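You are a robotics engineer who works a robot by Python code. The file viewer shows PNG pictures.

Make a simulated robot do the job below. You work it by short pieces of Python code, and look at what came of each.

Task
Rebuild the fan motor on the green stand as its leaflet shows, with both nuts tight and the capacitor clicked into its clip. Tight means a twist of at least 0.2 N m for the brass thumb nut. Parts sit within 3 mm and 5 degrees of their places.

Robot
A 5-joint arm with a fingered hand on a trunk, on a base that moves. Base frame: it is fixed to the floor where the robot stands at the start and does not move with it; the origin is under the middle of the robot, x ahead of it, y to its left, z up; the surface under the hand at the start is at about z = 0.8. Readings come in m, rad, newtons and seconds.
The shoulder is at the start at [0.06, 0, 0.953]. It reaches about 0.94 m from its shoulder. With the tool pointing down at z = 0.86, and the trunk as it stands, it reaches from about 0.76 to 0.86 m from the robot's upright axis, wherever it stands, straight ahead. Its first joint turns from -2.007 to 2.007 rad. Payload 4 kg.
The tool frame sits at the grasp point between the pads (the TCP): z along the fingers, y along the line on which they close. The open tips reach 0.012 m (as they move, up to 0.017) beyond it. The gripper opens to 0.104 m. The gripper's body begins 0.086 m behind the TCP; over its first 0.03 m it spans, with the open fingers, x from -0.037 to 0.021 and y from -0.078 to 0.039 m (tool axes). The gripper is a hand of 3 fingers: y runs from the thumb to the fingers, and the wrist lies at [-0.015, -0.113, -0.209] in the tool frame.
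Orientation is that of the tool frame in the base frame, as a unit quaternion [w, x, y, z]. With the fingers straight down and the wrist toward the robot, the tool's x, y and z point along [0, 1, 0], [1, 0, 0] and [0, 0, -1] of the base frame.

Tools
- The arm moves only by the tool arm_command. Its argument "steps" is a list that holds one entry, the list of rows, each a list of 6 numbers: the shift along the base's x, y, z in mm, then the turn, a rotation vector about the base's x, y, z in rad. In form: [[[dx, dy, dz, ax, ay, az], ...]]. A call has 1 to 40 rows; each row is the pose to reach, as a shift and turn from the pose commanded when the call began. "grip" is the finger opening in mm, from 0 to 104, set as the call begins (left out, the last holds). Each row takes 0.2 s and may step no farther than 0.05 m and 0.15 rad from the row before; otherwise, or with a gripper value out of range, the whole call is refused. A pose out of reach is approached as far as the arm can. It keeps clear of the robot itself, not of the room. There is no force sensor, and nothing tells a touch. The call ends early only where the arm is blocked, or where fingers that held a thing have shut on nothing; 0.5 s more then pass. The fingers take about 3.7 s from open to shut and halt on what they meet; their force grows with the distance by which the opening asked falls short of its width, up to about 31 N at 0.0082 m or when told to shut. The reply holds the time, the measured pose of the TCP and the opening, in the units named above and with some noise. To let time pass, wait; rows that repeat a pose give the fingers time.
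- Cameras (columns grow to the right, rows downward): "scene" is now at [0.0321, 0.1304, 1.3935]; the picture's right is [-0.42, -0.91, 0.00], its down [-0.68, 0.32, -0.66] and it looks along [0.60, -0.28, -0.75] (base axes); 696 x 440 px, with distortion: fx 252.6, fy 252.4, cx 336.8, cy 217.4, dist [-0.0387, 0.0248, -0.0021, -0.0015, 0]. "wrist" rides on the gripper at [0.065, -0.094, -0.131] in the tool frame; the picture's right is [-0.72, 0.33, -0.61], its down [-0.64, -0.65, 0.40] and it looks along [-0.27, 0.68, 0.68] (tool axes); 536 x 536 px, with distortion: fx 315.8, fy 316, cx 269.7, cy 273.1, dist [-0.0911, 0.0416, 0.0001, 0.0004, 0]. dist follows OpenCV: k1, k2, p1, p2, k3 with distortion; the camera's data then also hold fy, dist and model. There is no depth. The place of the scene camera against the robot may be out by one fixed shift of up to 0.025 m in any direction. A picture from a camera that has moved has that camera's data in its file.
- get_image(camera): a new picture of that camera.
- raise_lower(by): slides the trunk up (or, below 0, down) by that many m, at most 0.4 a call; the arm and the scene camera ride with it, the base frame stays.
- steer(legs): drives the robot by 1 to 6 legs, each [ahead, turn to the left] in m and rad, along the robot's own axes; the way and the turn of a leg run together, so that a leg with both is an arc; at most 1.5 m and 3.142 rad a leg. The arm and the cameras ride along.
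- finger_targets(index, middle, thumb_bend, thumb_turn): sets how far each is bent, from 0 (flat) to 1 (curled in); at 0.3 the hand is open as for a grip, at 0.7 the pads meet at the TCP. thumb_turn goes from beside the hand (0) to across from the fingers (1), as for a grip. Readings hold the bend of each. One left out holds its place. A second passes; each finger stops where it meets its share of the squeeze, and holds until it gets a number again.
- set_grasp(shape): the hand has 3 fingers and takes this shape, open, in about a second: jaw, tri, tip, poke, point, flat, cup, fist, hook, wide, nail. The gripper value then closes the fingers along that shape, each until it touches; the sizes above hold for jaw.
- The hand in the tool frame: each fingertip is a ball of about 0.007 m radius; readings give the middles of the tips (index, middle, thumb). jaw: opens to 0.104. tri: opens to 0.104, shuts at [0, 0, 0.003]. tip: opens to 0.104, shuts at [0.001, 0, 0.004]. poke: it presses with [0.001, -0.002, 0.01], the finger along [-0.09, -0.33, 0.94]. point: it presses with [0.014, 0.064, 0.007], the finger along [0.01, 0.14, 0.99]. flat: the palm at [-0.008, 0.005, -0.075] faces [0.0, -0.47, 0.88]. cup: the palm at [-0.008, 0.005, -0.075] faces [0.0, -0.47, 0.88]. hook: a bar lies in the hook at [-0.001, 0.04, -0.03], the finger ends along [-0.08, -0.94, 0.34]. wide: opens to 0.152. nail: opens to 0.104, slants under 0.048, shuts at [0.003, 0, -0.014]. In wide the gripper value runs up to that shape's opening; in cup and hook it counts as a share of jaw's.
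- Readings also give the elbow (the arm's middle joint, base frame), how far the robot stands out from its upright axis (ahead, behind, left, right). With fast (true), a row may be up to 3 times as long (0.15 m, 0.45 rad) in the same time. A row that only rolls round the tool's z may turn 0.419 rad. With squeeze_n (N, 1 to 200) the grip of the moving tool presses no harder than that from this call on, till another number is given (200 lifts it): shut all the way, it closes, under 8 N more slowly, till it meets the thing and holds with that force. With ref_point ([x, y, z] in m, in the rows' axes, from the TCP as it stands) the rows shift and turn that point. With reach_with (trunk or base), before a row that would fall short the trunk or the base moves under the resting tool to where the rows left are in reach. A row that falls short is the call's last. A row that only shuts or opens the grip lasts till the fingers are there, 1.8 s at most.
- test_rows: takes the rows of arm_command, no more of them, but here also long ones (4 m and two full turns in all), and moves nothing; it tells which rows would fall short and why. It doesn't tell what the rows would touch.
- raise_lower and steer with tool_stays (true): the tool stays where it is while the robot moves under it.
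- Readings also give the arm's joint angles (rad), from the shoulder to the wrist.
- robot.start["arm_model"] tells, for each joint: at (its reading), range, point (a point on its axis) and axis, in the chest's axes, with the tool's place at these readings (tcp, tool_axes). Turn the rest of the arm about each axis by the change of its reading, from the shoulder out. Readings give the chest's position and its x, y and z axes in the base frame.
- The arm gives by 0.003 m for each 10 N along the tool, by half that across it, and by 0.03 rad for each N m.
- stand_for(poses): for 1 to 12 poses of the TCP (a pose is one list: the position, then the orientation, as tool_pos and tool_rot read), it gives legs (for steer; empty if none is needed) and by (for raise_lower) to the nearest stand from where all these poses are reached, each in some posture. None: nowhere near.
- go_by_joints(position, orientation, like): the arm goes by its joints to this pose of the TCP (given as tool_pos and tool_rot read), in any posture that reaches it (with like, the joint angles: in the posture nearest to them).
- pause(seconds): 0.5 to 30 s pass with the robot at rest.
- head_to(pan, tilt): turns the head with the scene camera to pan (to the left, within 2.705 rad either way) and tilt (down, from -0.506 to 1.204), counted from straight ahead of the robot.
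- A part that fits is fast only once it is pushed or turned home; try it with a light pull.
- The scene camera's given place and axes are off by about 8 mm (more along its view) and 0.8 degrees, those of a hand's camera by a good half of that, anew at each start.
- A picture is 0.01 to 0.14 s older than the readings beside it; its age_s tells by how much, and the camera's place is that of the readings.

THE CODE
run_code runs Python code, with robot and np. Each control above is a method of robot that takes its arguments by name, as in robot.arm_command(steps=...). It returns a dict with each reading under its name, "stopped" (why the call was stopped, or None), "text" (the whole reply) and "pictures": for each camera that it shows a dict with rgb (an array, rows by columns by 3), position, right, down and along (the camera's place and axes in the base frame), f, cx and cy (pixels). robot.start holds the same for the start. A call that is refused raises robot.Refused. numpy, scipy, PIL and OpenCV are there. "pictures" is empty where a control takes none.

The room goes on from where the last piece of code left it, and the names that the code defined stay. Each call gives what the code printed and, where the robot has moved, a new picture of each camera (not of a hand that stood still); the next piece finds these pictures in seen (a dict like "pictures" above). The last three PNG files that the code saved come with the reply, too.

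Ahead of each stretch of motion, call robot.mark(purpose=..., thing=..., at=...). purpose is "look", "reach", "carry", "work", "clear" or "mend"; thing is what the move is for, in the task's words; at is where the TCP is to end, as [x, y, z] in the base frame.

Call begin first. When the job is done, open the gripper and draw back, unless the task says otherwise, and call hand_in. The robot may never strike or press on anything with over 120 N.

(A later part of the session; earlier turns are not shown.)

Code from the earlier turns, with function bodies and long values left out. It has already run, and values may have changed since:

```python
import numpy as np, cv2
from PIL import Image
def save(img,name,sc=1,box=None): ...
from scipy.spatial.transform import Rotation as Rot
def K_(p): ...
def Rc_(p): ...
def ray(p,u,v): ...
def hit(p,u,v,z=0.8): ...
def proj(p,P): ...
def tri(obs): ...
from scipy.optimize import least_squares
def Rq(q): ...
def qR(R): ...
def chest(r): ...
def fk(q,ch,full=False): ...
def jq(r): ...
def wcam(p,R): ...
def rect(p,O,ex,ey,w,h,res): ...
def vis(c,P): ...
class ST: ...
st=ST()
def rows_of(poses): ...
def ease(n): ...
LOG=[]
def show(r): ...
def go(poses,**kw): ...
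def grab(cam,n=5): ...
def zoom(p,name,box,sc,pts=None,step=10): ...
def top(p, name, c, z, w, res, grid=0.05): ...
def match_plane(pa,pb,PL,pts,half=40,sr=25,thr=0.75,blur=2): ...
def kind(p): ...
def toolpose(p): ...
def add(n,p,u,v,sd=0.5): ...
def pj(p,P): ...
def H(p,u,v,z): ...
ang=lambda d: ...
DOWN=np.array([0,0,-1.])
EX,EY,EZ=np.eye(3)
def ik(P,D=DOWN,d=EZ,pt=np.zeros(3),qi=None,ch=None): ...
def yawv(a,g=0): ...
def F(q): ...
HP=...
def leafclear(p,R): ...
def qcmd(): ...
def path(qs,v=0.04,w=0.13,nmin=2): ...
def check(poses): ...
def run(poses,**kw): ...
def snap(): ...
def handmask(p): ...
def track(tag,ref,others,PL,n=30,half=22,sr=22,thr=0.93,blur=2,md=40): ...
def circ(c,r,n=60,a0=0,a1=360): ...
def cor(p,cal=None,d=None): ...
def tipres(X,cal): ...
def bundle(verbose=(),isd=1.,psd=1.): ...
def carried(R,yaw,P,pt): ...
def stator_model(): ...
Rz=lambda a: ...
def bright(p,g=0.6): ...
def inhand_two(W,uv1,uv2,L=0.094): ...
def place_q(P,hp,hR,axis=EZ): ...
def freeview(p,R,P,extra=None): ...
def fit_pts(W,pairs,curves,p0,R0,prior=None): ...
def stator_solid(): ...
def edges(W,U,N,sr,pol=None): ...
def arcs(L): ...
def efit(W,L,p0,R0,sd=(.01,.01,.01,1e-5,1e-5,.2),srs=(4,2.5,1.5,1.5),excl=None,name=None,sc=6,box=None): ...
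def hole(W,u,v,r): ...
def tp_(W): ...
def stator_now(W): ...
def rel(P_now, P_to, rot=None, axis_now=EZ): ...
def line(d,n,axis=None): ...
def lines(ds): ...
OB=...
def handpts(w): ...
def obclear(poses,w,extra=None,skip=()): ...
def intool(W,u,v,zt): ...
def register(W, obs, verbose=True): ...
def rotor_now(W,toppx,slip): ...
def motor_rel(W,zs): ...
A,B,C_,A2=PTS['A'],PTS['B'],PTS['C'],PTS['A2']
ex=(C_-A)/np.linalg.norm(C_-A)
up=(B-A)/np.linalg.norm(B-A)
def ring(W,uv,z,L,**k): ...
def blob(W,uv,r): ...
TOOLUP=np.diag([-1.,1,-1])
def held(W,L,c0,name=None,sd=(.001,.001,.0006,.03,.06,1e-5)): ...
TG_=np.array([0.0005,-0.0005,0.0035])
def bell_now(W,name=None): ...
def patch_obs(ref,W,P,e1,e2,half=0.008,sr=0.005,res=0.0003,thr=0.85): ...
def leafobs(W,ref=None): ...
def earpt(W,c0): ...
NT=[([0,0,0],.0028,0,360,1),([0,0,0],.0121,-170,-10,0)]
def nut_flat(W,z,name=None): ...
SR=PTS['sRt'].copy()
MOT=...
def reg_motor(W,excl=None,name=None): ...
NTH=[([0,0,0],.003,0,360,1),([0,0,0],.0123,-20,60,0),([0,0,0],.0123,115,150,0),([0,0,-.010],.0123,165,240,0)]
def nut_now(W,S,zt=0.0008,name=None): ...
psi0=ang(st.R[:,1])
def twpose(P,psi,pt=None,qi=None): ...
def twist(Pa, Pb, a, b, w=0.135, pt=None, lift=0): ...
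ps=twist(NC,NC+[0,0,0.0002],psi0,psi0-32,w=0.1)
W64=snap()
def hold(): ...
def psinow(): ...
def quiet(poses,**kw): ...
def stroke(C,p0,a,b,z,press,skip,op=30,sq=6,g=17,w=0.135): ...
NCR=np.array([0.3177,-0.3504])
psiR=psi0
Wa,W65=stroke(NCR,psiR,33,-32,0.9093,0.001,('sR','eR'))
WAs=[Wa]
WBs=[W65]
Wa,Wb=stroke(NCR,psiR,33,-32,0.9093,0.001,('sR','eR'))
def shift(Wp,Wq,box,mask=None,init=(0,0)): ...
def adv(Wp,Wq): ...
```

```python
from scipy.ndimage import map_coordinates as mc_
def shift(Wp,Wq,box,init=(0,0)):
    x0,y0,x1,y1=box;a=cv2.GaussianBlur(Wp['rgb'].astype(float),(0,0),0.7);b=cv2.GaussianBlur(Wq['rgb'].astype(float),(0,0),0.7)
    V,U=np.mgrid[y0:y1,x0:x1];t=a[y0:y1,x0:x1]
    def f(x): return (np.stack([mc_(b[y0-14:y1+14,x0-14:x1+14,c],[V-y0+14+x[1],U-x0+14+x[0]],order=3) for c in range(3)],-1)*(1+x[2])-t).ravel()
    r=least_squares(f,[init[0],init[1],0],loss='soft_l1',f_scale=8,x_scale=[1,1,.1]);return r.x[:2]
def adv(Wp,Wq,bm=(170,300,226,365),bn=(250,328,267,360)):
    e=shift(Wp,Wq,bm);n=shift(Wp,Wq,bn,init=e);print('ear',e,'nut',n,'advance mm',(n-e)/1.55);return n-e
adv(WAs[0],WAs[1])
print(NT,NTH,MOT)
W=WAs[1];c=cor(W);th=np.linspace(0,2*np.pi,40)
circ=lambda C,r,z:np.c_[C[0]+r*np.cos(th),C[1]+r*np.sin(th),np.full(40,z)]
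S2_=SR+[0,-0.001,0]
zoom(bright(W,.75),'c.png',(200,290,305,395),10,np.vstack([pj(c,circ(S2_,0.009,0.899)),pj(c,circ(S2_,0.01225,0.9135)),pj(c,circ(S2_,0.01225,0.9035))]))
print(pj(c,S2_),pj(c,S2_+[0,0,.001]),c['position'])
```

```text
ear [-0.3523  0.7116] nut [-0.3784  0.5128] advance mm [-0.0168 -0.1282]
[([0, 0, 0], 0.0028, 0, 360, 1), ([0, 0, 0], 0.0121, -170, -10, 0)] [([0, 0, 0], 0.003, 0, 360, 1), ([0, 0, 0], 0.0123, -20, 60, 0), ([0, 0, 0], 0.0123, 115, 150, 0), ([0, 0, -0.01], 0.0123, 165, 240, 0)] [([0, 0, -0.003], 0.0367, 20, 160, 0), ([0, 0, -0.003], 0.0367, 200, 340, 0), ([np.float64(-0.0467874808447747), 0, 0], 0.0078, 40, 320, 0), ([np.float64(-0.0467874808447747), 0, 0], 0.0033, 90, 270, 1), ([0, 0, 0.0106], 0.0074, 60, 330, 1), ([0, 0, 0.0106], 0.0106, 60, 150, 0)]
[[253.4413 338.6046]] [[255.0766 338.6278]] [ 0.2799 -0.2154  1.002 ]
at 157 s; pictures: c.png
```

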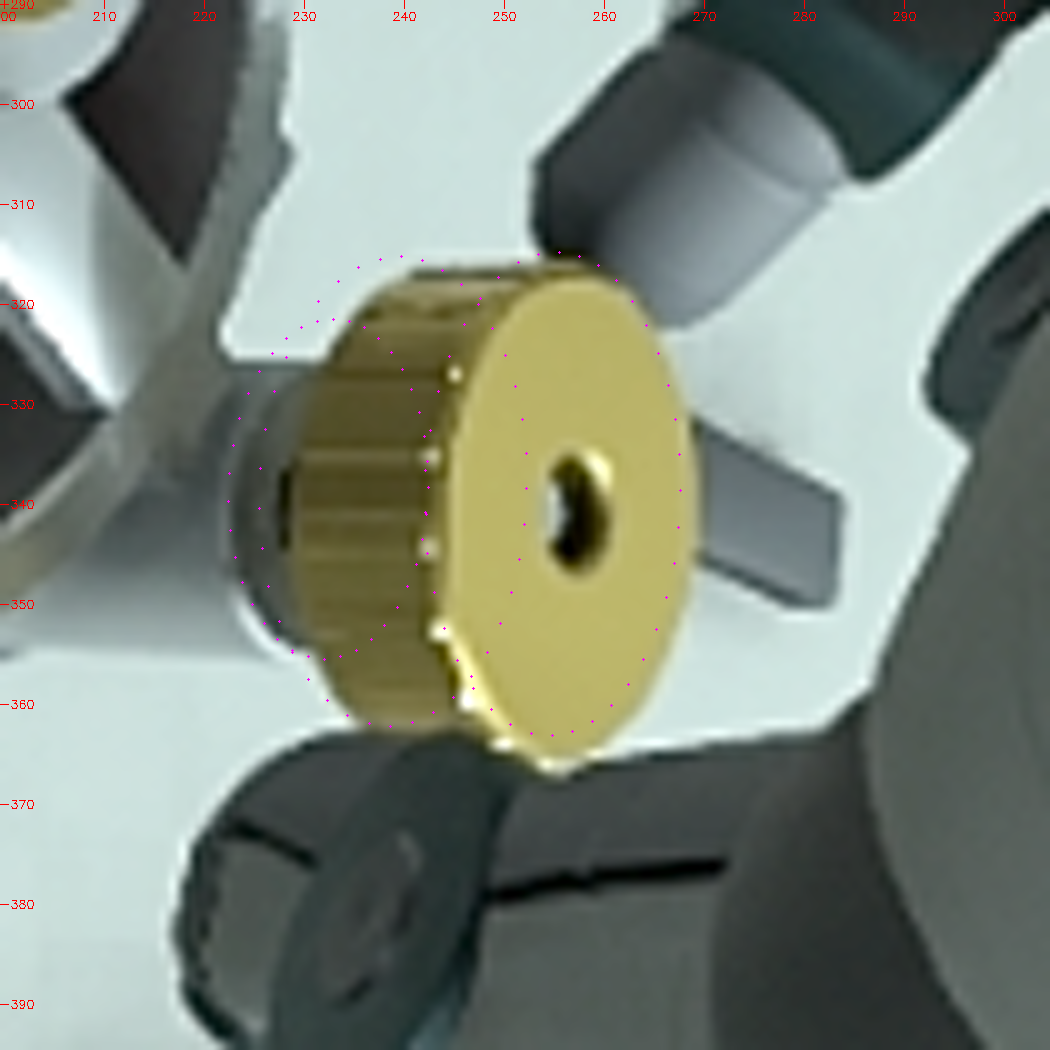

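```python
for i in range(3):
    Wa,Wb=stroke(NCR,psiR,33,-37,0.9093,0.0015,('sR','eR'));WAs.append(Wa);WBs.append(Wb)
for W in WAs[1:]: adv(WAs[0],W,bm=(205,318,226,360))
zoom(Wa,'c.png',(200,290,305,395),10);zoom(Wb,'b.png',(200,290,305,395),10)
```

```text
obstacle clearance (0.0035, 'motor', 0)
t 160.3 d [0.1 1.4 0.4] rot [0.4 0.7 1.7] w 0.0306 tips [-0.0001, 0.022, 0.0039] [-0.0003, -0.0222, 0.0026] [0.58, 0.93, 0.58, 1.0]
t 164.0 d [1.2 1.2 0.8] rot [ 0.6  0.1 -1.1] w 0.0202 tips [0.0004, 0.0172, 0.004] [0.0011, -0.018, 0.0031] [0.62, 1.0, 0.62, 1.0]
obstacle clearance (0.003, 'motor', 0)
t 167.9 d [-0.3  0.2  0.7] rot [-0.2  0.5  0.1] w 0.0282 tips [0.0001, 0.0222, 0.0032] [-0.0004, -0.022, 0.0031] [0.58, 0.93, 0.58, 1.0]
t 171.5 d [-2.1  1.6 -0.3] rot [-2.  -6.3  0.3] w 0.0222 tips [-0.0002, 0.0175, 0.0036] [-0.0007, -0.018, 0.0016] [0.62, 1.0, 0.61, 1.0]
obstacle clearance (0.003, 'motor', 0)
t 175.2 d [-2.2 -0.2 -0.1] rot [-2.1 -0.8 -1.2] w 0.0289 tips [-0.0007, 0.0227, 0.0034] [-0.0001, -0.0225, 0.0026] [0.58, 0.93, 0.6, 1.0]
t 178.9 d [-0.1  1.5  0.2] rot [-2.3  4.5  2.3] w 0.0203 tips [0.0016, 0.0163, 0.0042] [0.0004, -0.0179, 0.0027] [0.62, 1.0, 0.62, 1.0]
ear [-0.3703  0.6393] nut [-0.3784  0.5128] advance mm [-0.0052 -0.0816]
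ear [0.1174 1.4201] nut [-0.1419  1.4158] advance mm [-0.1673 -0.0027]
ear [0.2097 1.3342] nut [-0.2489  1.2694] advance mm [-0.2959 -0.0418]
ear [-0.099  0.182] nut [-0.6795  0.1236] advance mm [-0.3745 -0.0376]
at 179 s; pictures: scene, wrist, c.png, b.png
```

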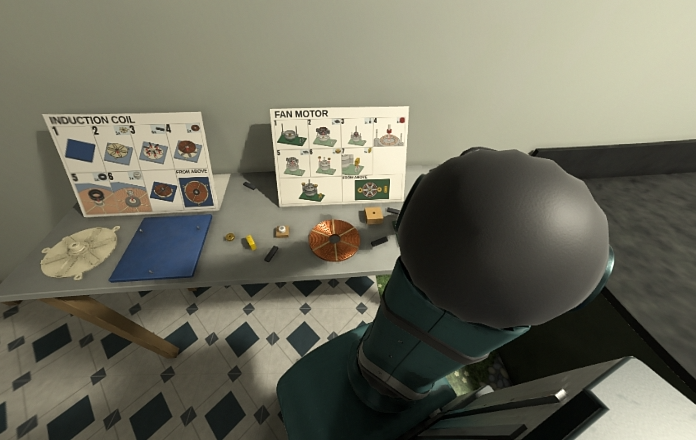

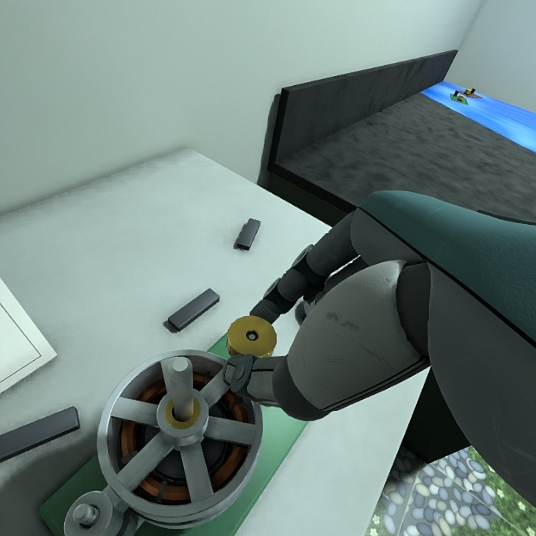

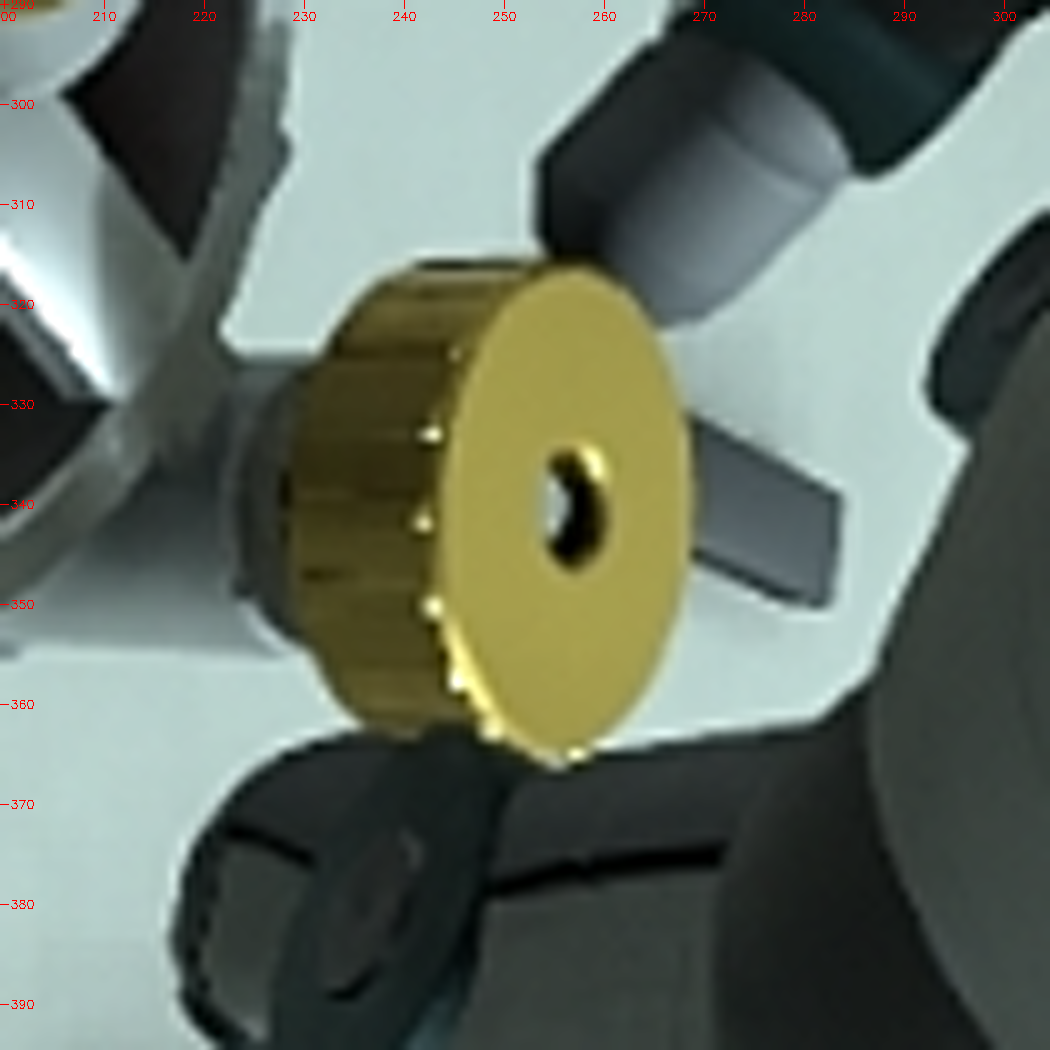

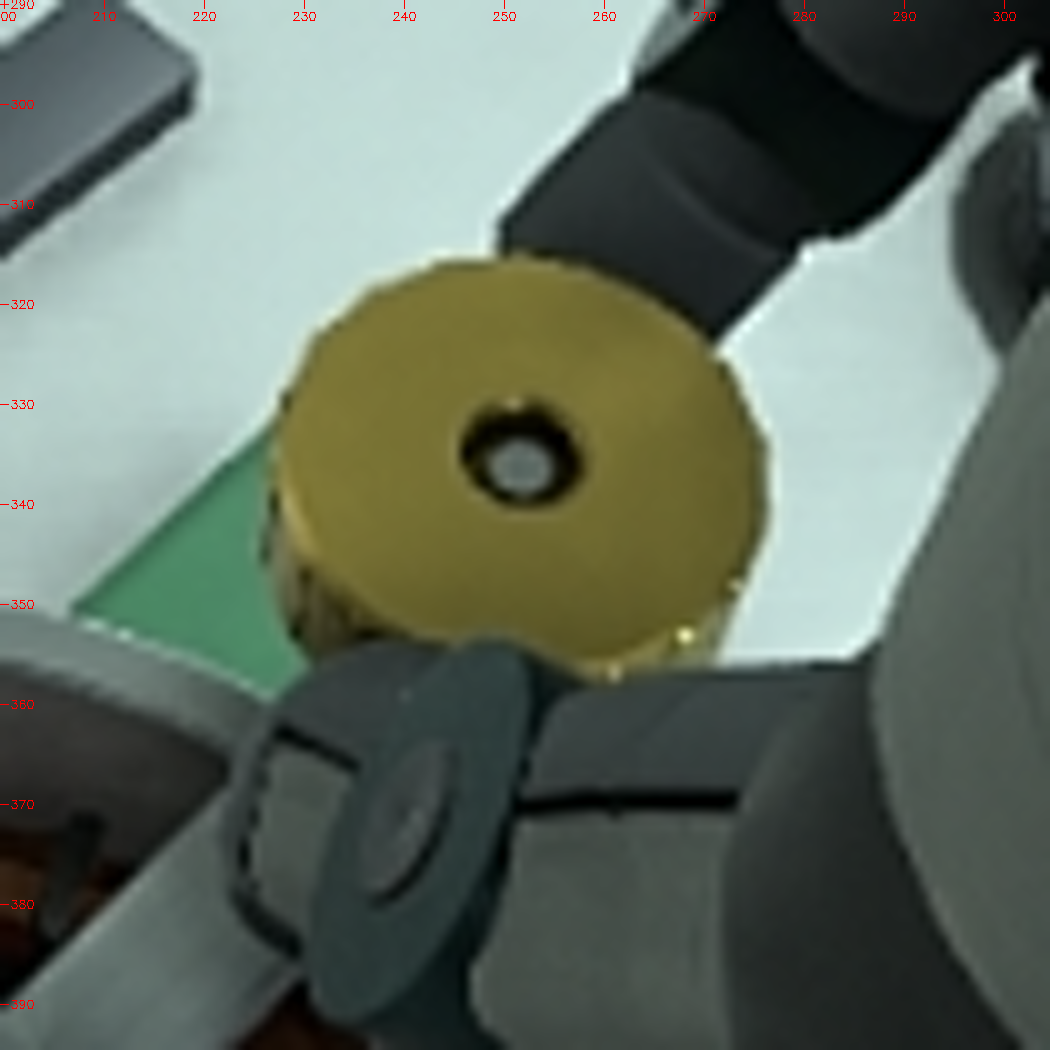

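```python
IT=np.array([0.0,0.022,0.0037])
def cpose(C,r,a,z,qi=None,D=DOWN): return F(ik(np.r_[C[:2],z]+r*yawv(a),D,EZ,IT,qi=qi if qi is not None else qcmd()))
def crank(C,a0,z0,z1,turns,r=0.0097,n=10,r_end=0.009,D=DOWN):
    N=int(round(turns*n));q=qcmd()
    return [cpose(C,r if 0<k<N-1 else r_end,a0-360*(k+1)/n,z0+(z1-z0)*(k+1)/N,q,D) for k in range(N)]
q1=twpose(np.r_[NCR,0.9225],psiR-22,qi=qcmd())
q2=ik(np.r_[NCR,0.9245]+0.010*yawv(psiR),DOWN,EZ,IT,qi=q1)
q3=ik(np.r_[NCR,0.9190]+0.009*yawv(psiR),DOWN,EZ,IT,qi=q1)
ps=hold()+path([q1,q2,q3],v=0.006)
OB['nR']=(SR[0],SR[1]-0.001,0.01225,0.9138)
print([np.round((p+R@IT-np.r_[NCR,0.9138])*1e3,1) for p,R in ps])
obclear(ps,30,skip=('sR','eR','nR'))
robot.mark(purpose='work',thing='brass thumb nut',at=list(map(float,ps[-1][0])))
r=run(ps,grip=30)
WC=[snap()];zoom(WC[0],'b.png',(200,270,305,375),10)
```

```text
[array([ -1.4, -22.5,  -6.4]), array([ -0.9, -22.9,  -5.6]), array([  0.4, -23.9,  -3.1]), array([  2.4, -24.8,   1.3]), array([  4. , -24. ,   6.4]), array([  4.4, -21. ,   8.7]), array([  4.7, -17.3,   9.4]), array([  5.1, -13.6,   9.9]), array([  5.5, -10. ,  10.4]), array([ 5.4, -7.9,  9. ]), array([ 5.1, -7.5,  6.1]), array([ 5.1, -7.4,  5.2])]
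obstacle clearance (0.003, 'motor', 0)
12 rows; every row is in reach ; leaflet clearance 0.152 minz 0.9106
t 182.3 stopped None pos [0.3093, -0.34, 0.9263] cmd [ 0.3104 -0.3397  0.9227] roterr [-0.0038 -0.0012 -0.0007] w 0.0302 
 q [0.972, -0.141, 0.0, 2.285, 0.0, 0.351, -0.003] base [0.0007, 0.0033, 0.004] chest [-0.0005, 0.0002, 0.9536] 
 tips [[0.0001, 0.0223, 0.0044], [-0.0094, -0.0037, -0.0471], [-0.0008, -0.0233, 0.0032]] bend [0.58, 0.93, 0.58, 1.0]
pic 65 true-cmd mm [-1.433  -0.4991  2.9047] rot [-0.0044 -0.0021 -0.0011]
at 182 s; pictures: scene, wrist, b.png
```

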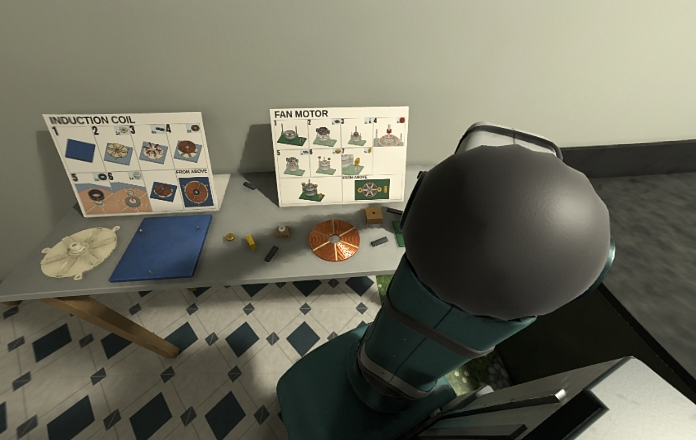

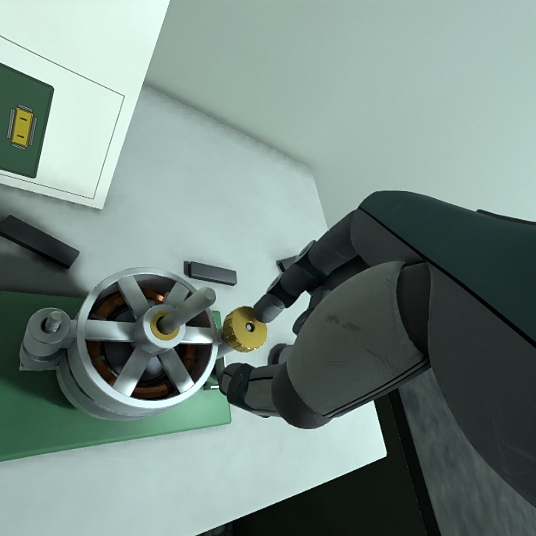

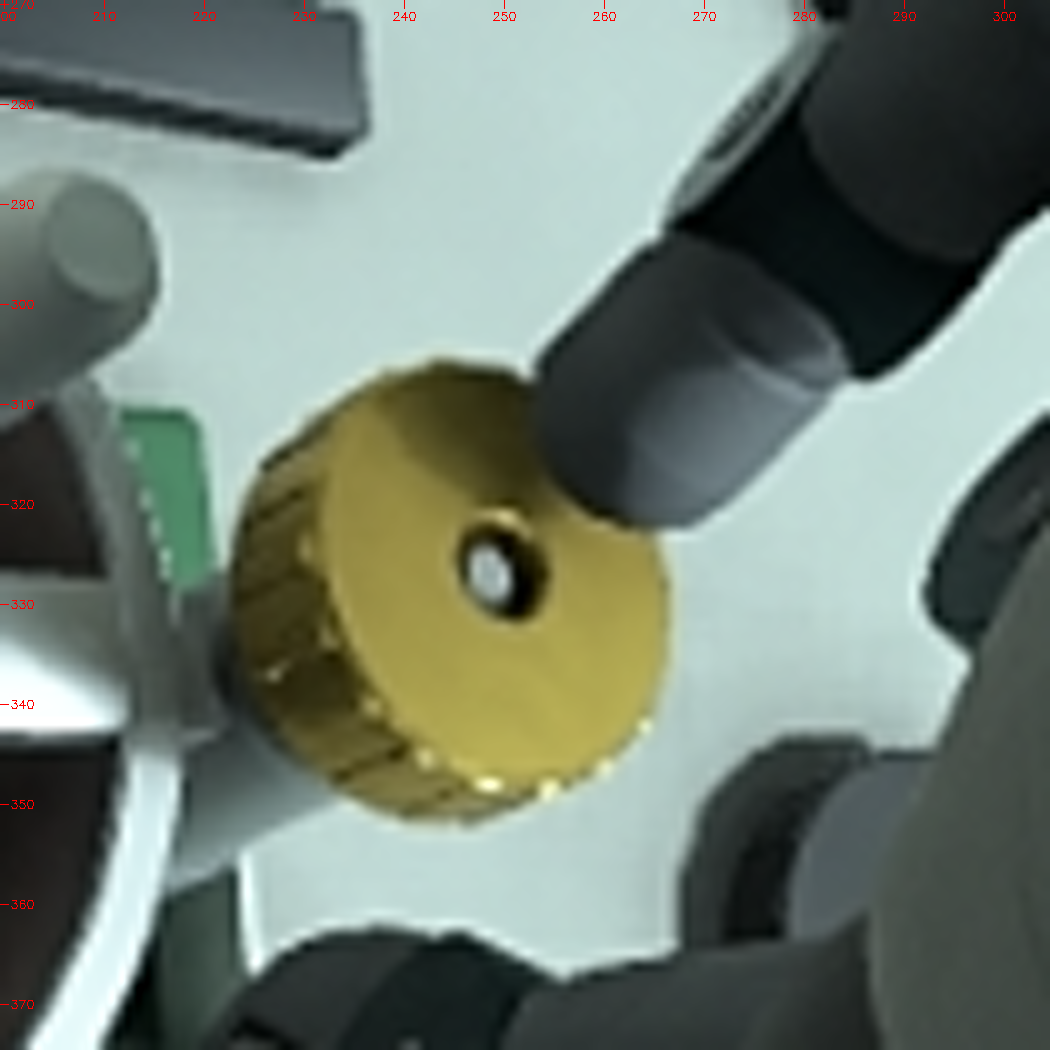

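```python
W=WC[0];p,R=tp_(W);c=cor(W)
NF=[([0,0,0],0.003,0,360,1),([0,0,0],0.0121,-110,-10,0),([0,0,0],0.0121,115,150,0),([0,0,-0.009],0.0121,165,290,0)]
X=H(W,250,326.6,0.9138);print(X,R.T@(X-p))
cc,Rr=efit(W,NF,np.array(X),R@TOOLUP,sd=(.002,.002,1e-5,1e-5,1e-5,1e-5),name='c.png');print(cc,R.T@(cc-p))
print(pj(c,p+R@IT),pj(c,p+R@(IT+[0,0,0.0083])))
```

```text
[ 0.3166 -0.35    0.9138] [0.0008 0.0124 0.0119]
fit 58 of 59 res by arc [(-0.0, 0.36), (0.49, 0.54), (0.63, 0.12), (0.13, 0.51)]
[ 0.3166 -0.3494  0.9138] [0.0012 0.0119 0.0119]
[[265.4576 310.2287]] [[256.7552 314.8264]]
at 182 s; pictures: c.png
```

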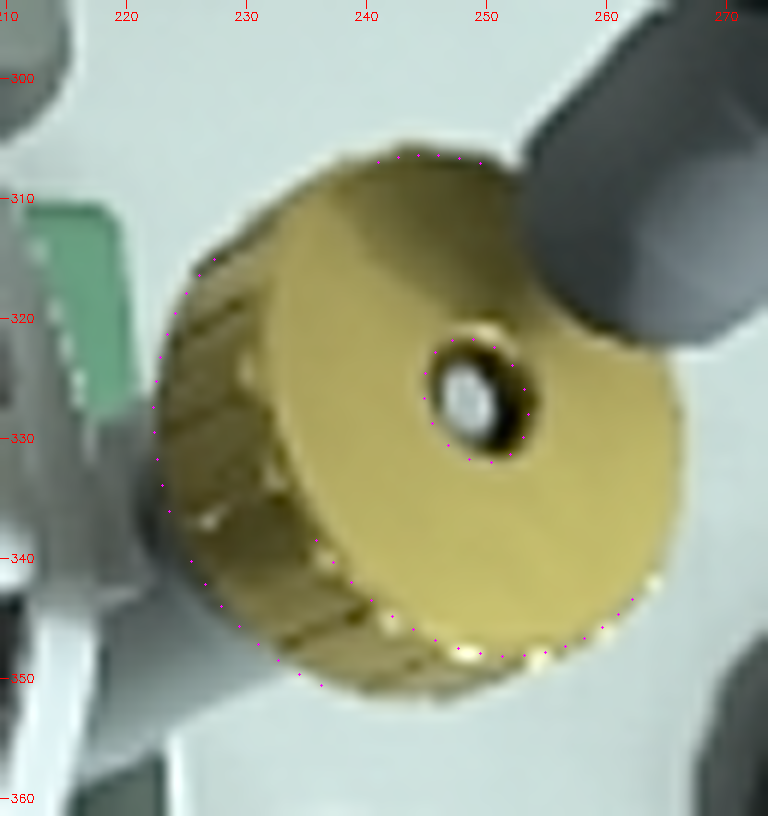

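```python
CR=NCR-0.0005*yawv(psiR)[:2]
ps=crank(CR,psiR,0.9206,0.9194,2)
obclear(ps,30,skip=('sR','eR','nR'))
r=run(ps)
WC.append(snap());zoom(WC[-1],'b.png',(200,270,305,375),10)
```

```text
obstacle clearance (0.0151, 'motor', 19)
20 rows; every row is in reach ; leaflet clearance 0.146 minz 0.9231
t 186.8 stopped None pos [0.3112, -0.3372, 0.9254] cmd [ 0.3101 -0.3393  0.9231] roterr [-0.0013 -0.0025 -0.0011] w 0.0302 
 q [0.969, -0.145, 0.0, 2.286, 0.0, 0.353, 0.002] base [0.0007, 0.0033, 0.004] chest [-0.0004, 0.0004, 0.9535] 
 tips [[0.0003, 0.0208, 0.0038], [-0.009, -0.0042, -0.0468], [-0.0008, -0.0233, 0.0032]] bend [0.6, 0.93, 0.58, 1.0]
pic 66 true-cmd mm [-0.841   1.6494  3.5074] rot [-0.001  -0.0017 -0.0018]
at 187 s; pictures: scene, wrist, b.png
```

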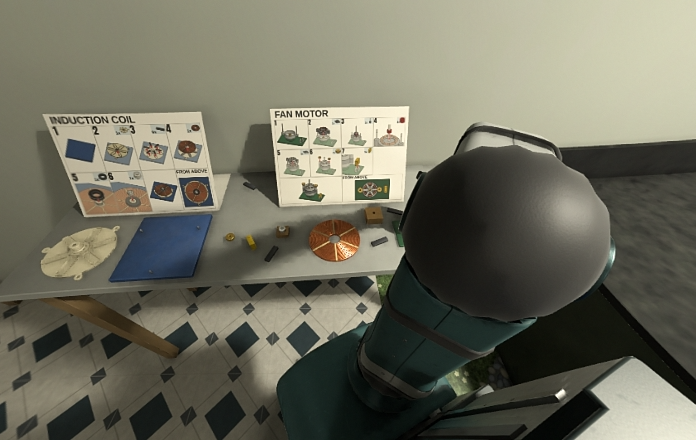

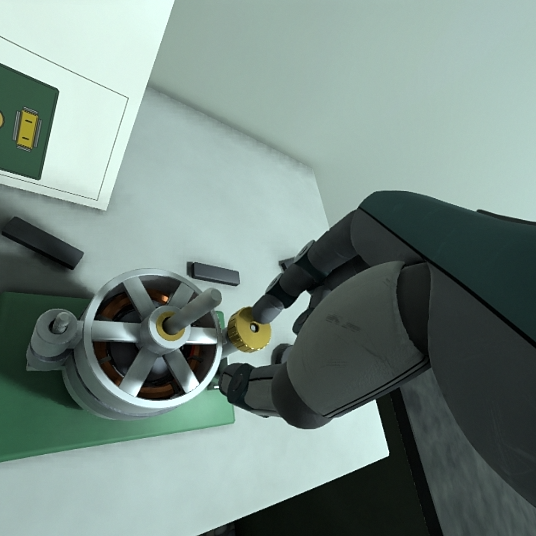

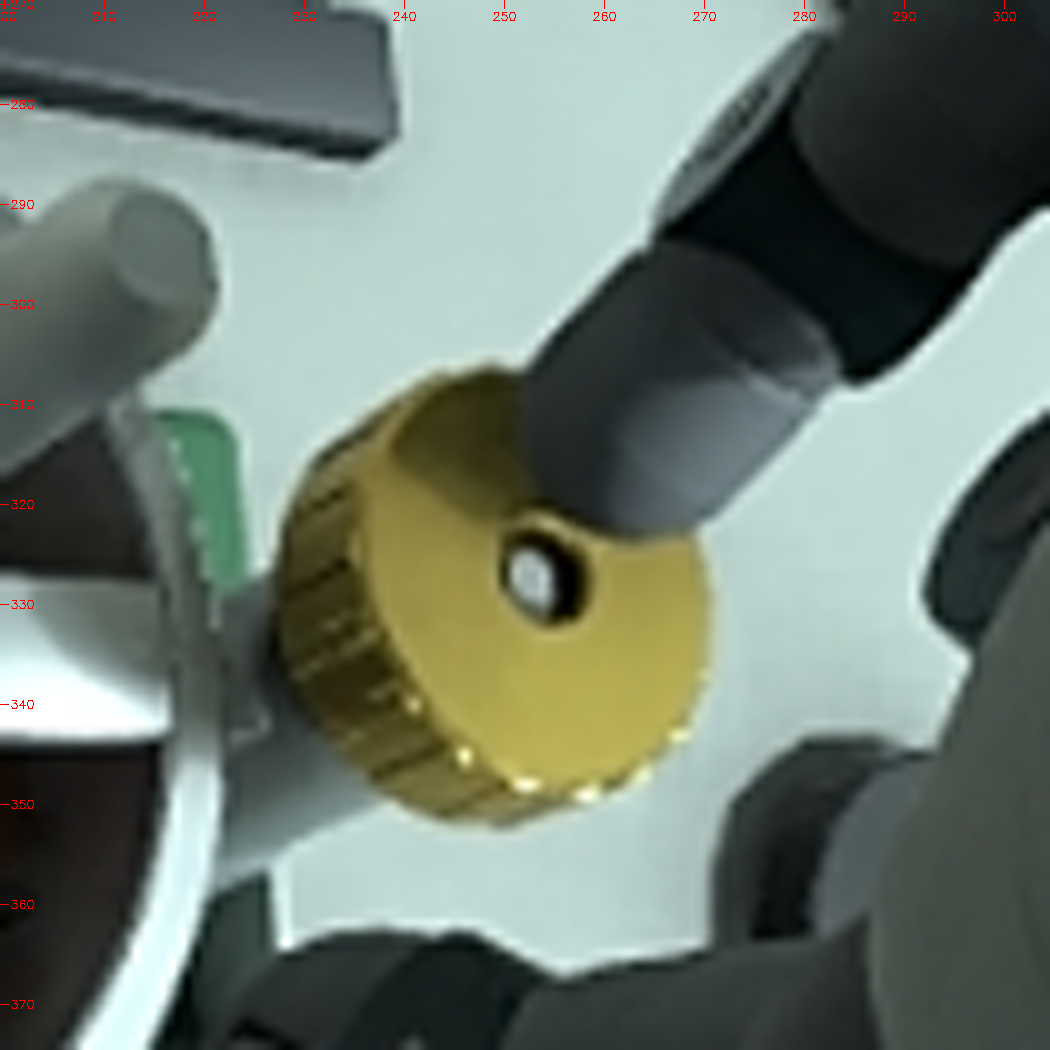

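```python
def strip(Ws,name,box=(215,310,275,372),sc=6,ref=(205,318,226,360),ncol=3):
    ims=[]
    for W in Ws:
        e=shift(Ws[0],W,ref) if ref else (0,0);x0,y0,x1,y1=box
        M=np.array([[1/sc,0,x0+e[0]],[0,1/sc,y0+e[1]]]);im=cv2.warpAffine(bright(W,.7)['rgb'] if isinstance(bright(W,.7),dict) else bright(W,.7),M,((x1-x0)*sc,(y1-y0)*sc),flags=cv2.INTER_CUBIC|cv2.WARP_INVERSE_MAP).copy()
        for v in range(-(-y0//10)*10,y1,10): im[(v-y0)*sc,::8]=(255,0,255)
        for u in range(-(-x0//10)*10,x1,10): im[::8,(u-x0)*sc]=(255,0,255)
        ims.append(im)
    while len(ims)%ncol: ims.append(ims[0]*0)
    Image.fromarray(np.vstack([np.hstack(ims[i:i+ncol]) for i in range(0,len(ims),ncol)])).save(name)
strip(WAs,'a.png')
e=shift(WC[0],WC[1],(215,342,226,360),init=(4,0));n=shift(WC[0],WC[1],(240,332,270,356),init=(4,0));s=shift(WC[0],WC[1],(246,324,251,330),init=(4,0));print(e,n,s)
```

```text
[4.2243 0.3458] [3.7172 0.2237] [4.2101 0.4062]
at 187 s; pictures: a.png
```

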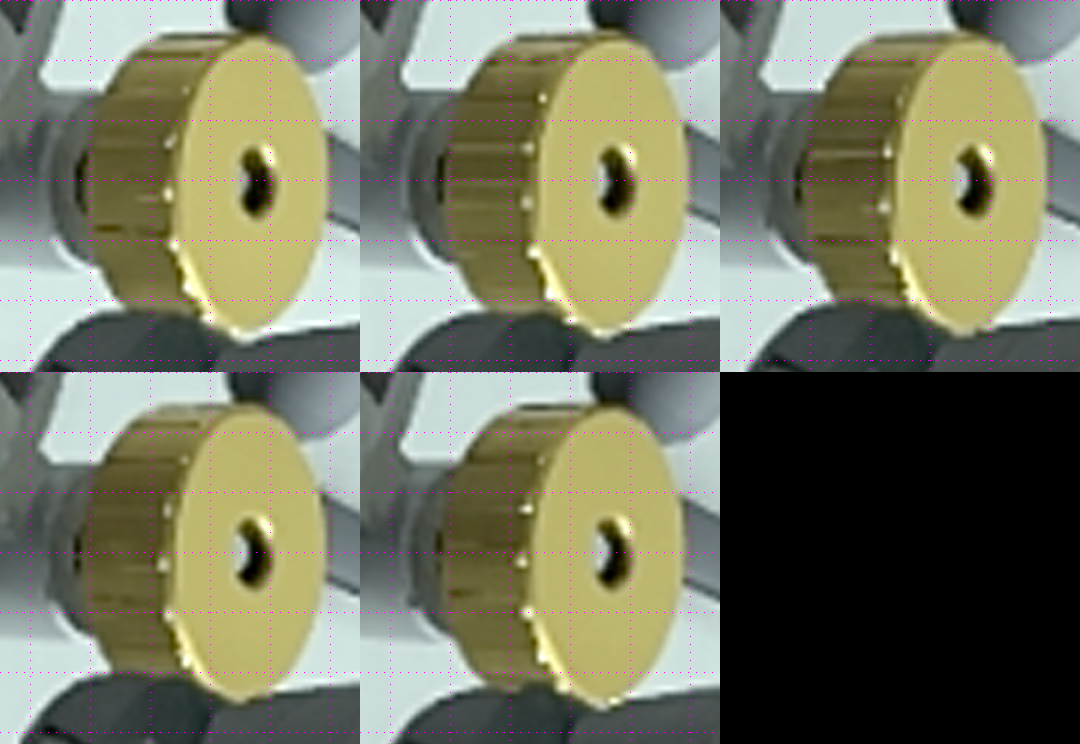

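```python
def hpose(C,p0,x,y,z,qi=None):
    P=np.r_[C[:2],z]+1e-3*(x*yawv(p0+90)+y*yawv(p0));return F(twpose(P,p0,None,qi if qi is not None else qcmd()))
def hula_xy(aL=40,aR=-62,Ri=16.8,Rt=17.2,xL=15,xR=-21.5,n=5,yi=22.7,yt=22.0):
    o=[];rad=np.radians
    # start at the right end; thumb sweeps right->left on the near side, index left->right on the far side
    o.append((xR+1,yt-Rt*np.cos(rad(aR))-4))
    for a in np.linspace(aR,aL,n+1): o.append((Rt*np.sin(rad(a)),yt-Rt*np.cos(rad(a))))
    o.append((xL,0))
    for a in np.linspace(aL,aR,n+1): o.append((Ri*np.sin(rad(a)),Ri*np.cos(rad(a))-yi))
    o.append((xR+1,Ri*np.cos(rad(aR))-yi+4));o.append((xR,0))
    return o
xy=hula_xy();print(np.round(xy,1))
q=qcmd()
ps=[hpose(NCR,psiR,-1,-13,0.9235),hpose(NCR,psiR,-8,-9,0.9245),hpose(NCR,psiR,-17,-3,0.921),hpose(NCR,psiR,-21,0,0.913),hpose(NCR,psiR,-21.5,0,0.9093)]
OB['nR']=(SR[0],SR[1]-0.001,0.01225,0.9135)
obclear(ps,30,skip=('sR','eR','nR'))
robot.mark(purpose='work',thing='brass thumb nut',at=list(map(float,ps[-1][0])))
r=run(ps);WH=[snap()]
ps=[hpose(NCR,psiR,x,y,0.9093-0.001*k/32,q) for k,(x,y) in enumerate(xy*2)]
assert obclear(ps,30,skip=('sR','eR','nR'))>0.002
r=run(ps);WH.append(snap())
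zoom(WH[0],'a.png',(170,290,275,395),10);zoom(WH[1],'b.png',(170,290,275,395),10)
```

```text
[[-20.5   9.9]
 [-15.2  13.9]
 [-11.4   9.1]
 [ -6.2   6. ]
 [ -0.2   4.8]
 [  5.8   5.8]
 [ 11.1   8.8]
 [ 15.    0. ]
 [ 10.8  -9.8]
 [  5.6  -6.9]
 [ -0.2  -5.9]
 [ -6.1  -7. ]
 [-11.2 -10.1]
 [-14.8 -14.8]
 [-20.5 -10.8]
 [-21.5   0. ]]
obstacle clearance (0.0165, 'motor', 0)
5 rows; every row is in reach ; leaflet clearance 0.155 minz 0.9128
t 188.2 stopped None pos [0.2993, -0.3626, 0.9136] cmd [ 0.2999 -0.3632  0.9128] roterr [ 0.0008 -0.0025 -0.0026] w 0.0313 
 q [1.018, -0.086, 0.0, 2.262, 0.0, 0.316, -0.056] base [0.0007, 0.0033, 0.004] chest [-0.0002, -0.0001, 0.9535] 
 tips [[-0.0001, 0.0228, 0.0039], [-0.009, -0.0042, -0.0468], [-0.0008, -0.0233, 0.0032]] bend [0.57, 0.93, 0.58, 1.0]
pic 67 true-cmd mm [-0.5939  0.0489  1.268 ] rot [-0.0017 -0.0022 -0.0024]
obstacle clearance (0.004, 'motor', 26)
32 rows; every row is in reach ; leaflet clearance 0.131 minz 0.9118
t 195.0 stopped None pos [0.2991, -0.363, 0.912] cmd [ 0.2999 -0.3632  0.9118] roterr [0.0034 0.0027 0.0017] w 0.0281 
 q [1.018, -0.08, 0.0, 2.262, 0.0, 0.318, -0.058] base [0.0007, 0.0033, 0.004] chest [-0.0004, 0.0001, 0.9535] 
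 tips [[0.0, 0.0219, 0.0043], [-0.009, -0.0042, -0.0468], [-0.0008, -0.0233, 0.0032]] bend [0.58, 0.93, 0.59, 1.0]
pic 68 true-cmd mm [-0.1124  0.6454  0.9799] rot [0.0014 0.0007 0.0004]
at 195 s; pictures: scene, wrist, a.png, b.png
```

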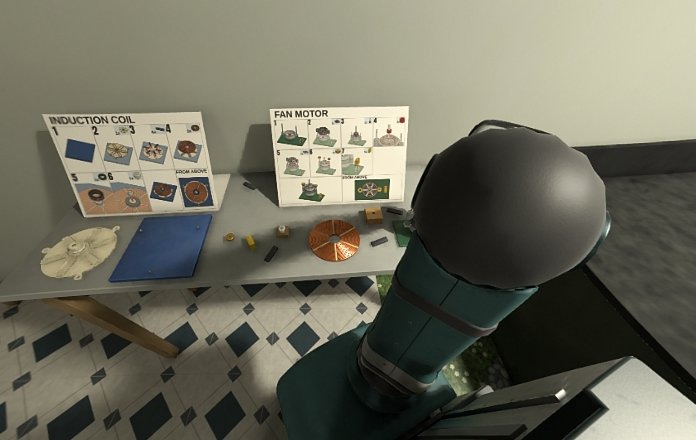

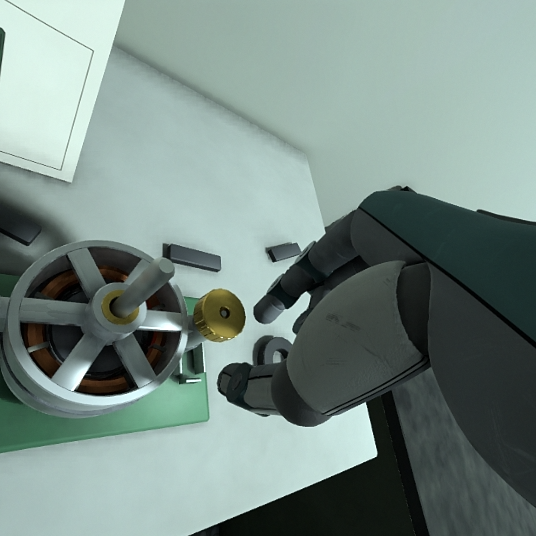

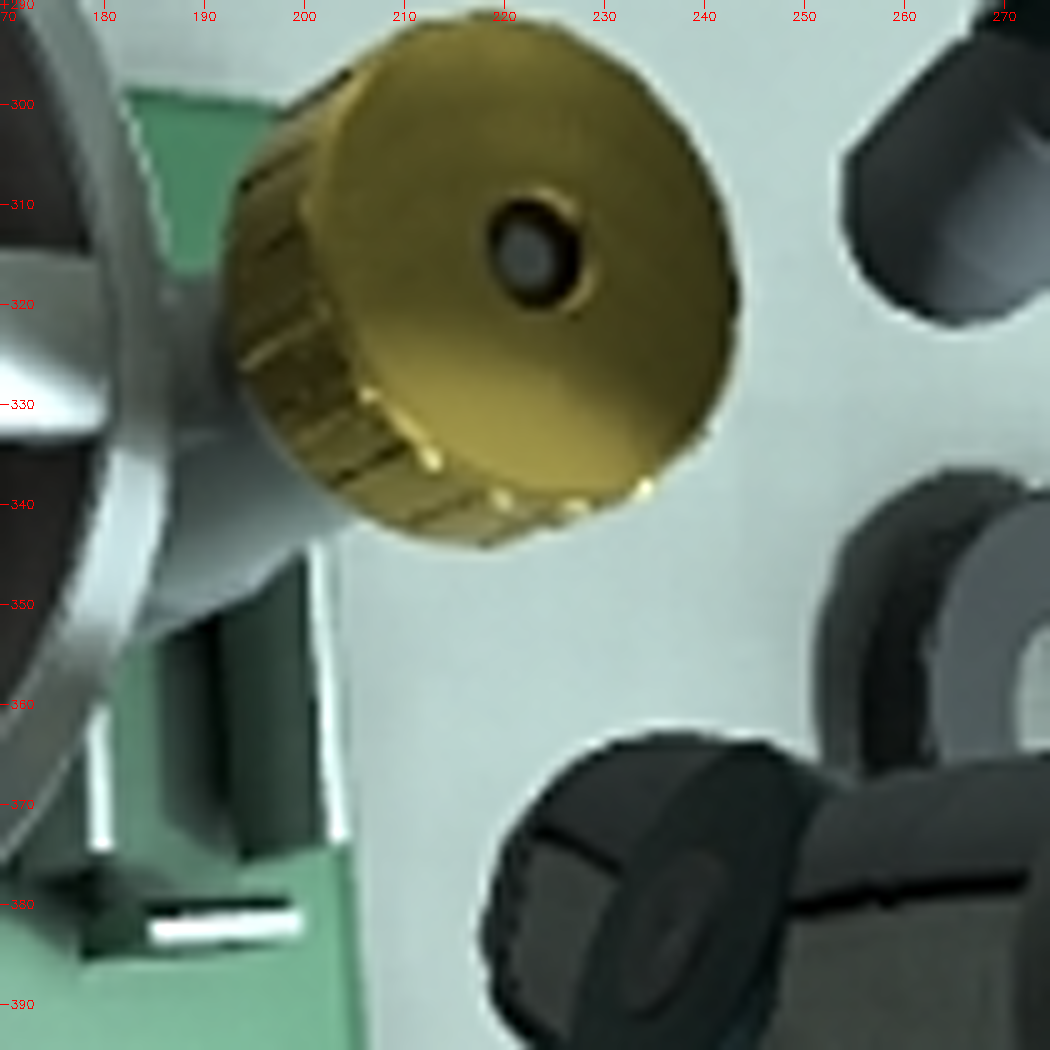

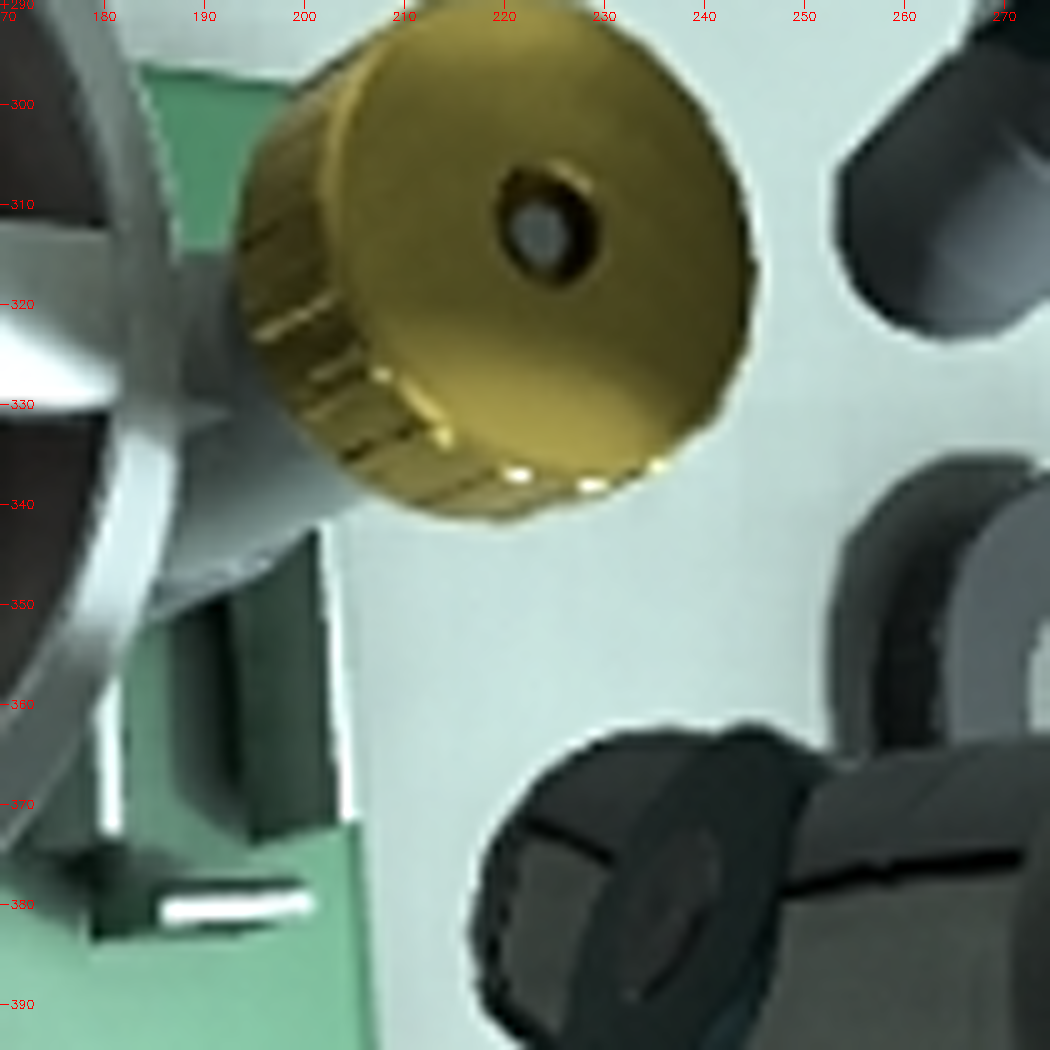

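```python
xy=hula_xy(Ri=14,Rt=14.2,n=6,aL=40,aR=-60,xL=14,xR=-21);print(np.round(xy,1))
q=qcmd();ps=[hpose(NCR,psiR,x,y,0.9083,q) for x,y in xy]
r=quiet(ps[:5]);WH.append(snap());zoom(WH[-1],'b.png',(200,290,305,395),10)
```

```text
[[-20.   10.9]
 [-12.3  14.9]
 [ -9.7  11.7]
 [ -6.4   9.3]
 [ -2.5   8. ]
 [  1.6   7.9]
 [  5.6   9. ]
 [  9.1  11.1]
 [ 14.    0. ]
 [  9.  -12. ]
 [  5.5  -9.8]
 [  1.6  -8.8]
 [ -2.4  -8.9]
 [ -6.3 -10.2]
 [ -9.6 -12.5]
 [-12.1 -15.7]
 [-20.  -11.7]
 [-21.    0. ]]
t 196.4 d [-0.7  0.6  0.3] rot [0.5 2.4 3.7] w 0.0297 tips [0.0, 0.0219, 0.0043] [0.0001, -0.0264, 0.0032] [0.58, 0.93, 0.58, 1.0]
pic 69 true-cmd mm [-2.8774  1.4125  1.2055] rot [0.0026 0.004  0.0005]
at 197 s; pictures: scene, wrist, b.png
```

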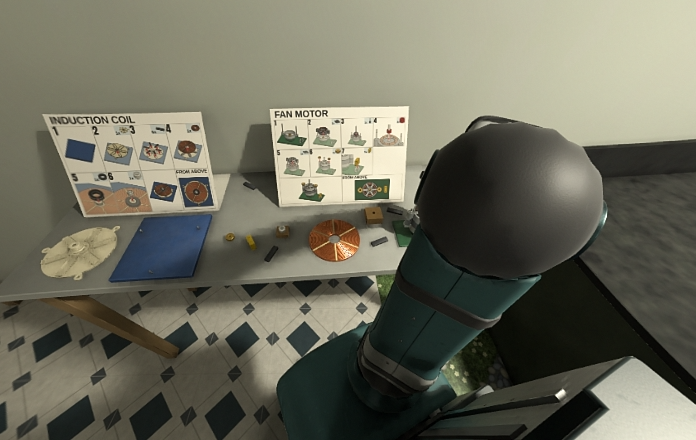

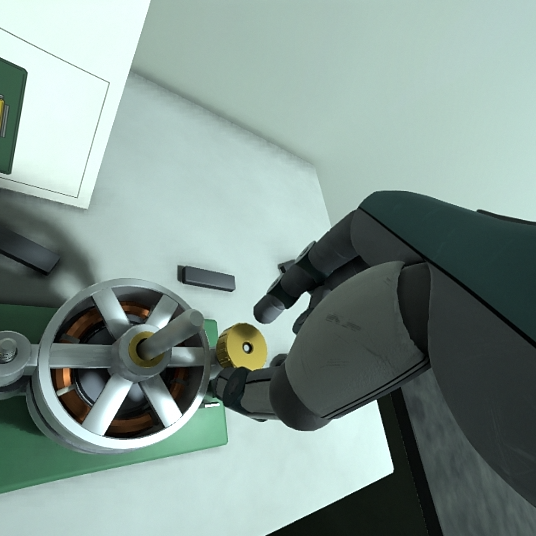

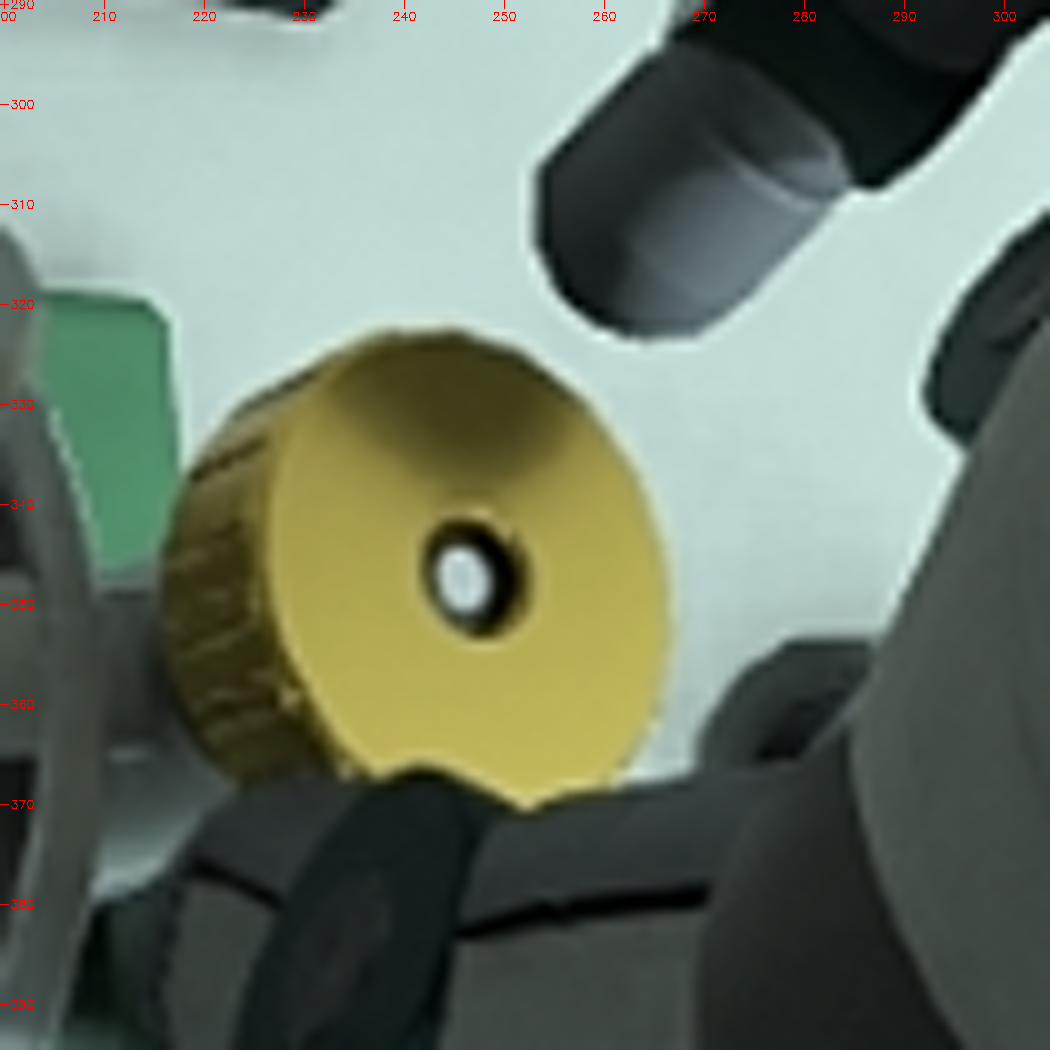

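```python
r=quiet(ps[5:]+ps);WH.append(snap());zoom(WH[-1],'b.png',(170,270,275,375),10)
def advH(Wp,Wq,bm=(150,290,188,350),bn=(208,292,248,336)):
    e=shift(Wp,Wq,bm);n=shift(Wp,Wq,bn,init=e);c=cor(Wq);g=(pj(c,SR-[0,0,.001])-pj(c,SR))[0];print('motor',e,'nut',n,'down mm',(n-e)@g/(g@g),'side px',np.cross(n-e,g)/np.linalg.norm(g))
advH(WH[1],WH[-1])
```

```text
t 203.3 d [-0.5  0.9 -0.4] rot [ 5.3  2.1 -2.7] w 0.0297 tips [0.0016, 0.0191, 0.0035] [0.0002, -0.0229, 0.0033] [0.61, 0.93, 0.58, 1.0]
pic 70 true-cmd mm [-0.7654  1.3461  1.2969] rot [ 0.0044  0.0017 -0.0031]
motor [0.6848 1.8896] nut [-0.4093  1.9237] down mm 0.7880176219632625 side px -0.48924770815422614
at 203 s; pictures: scene, wrist, b.png
```

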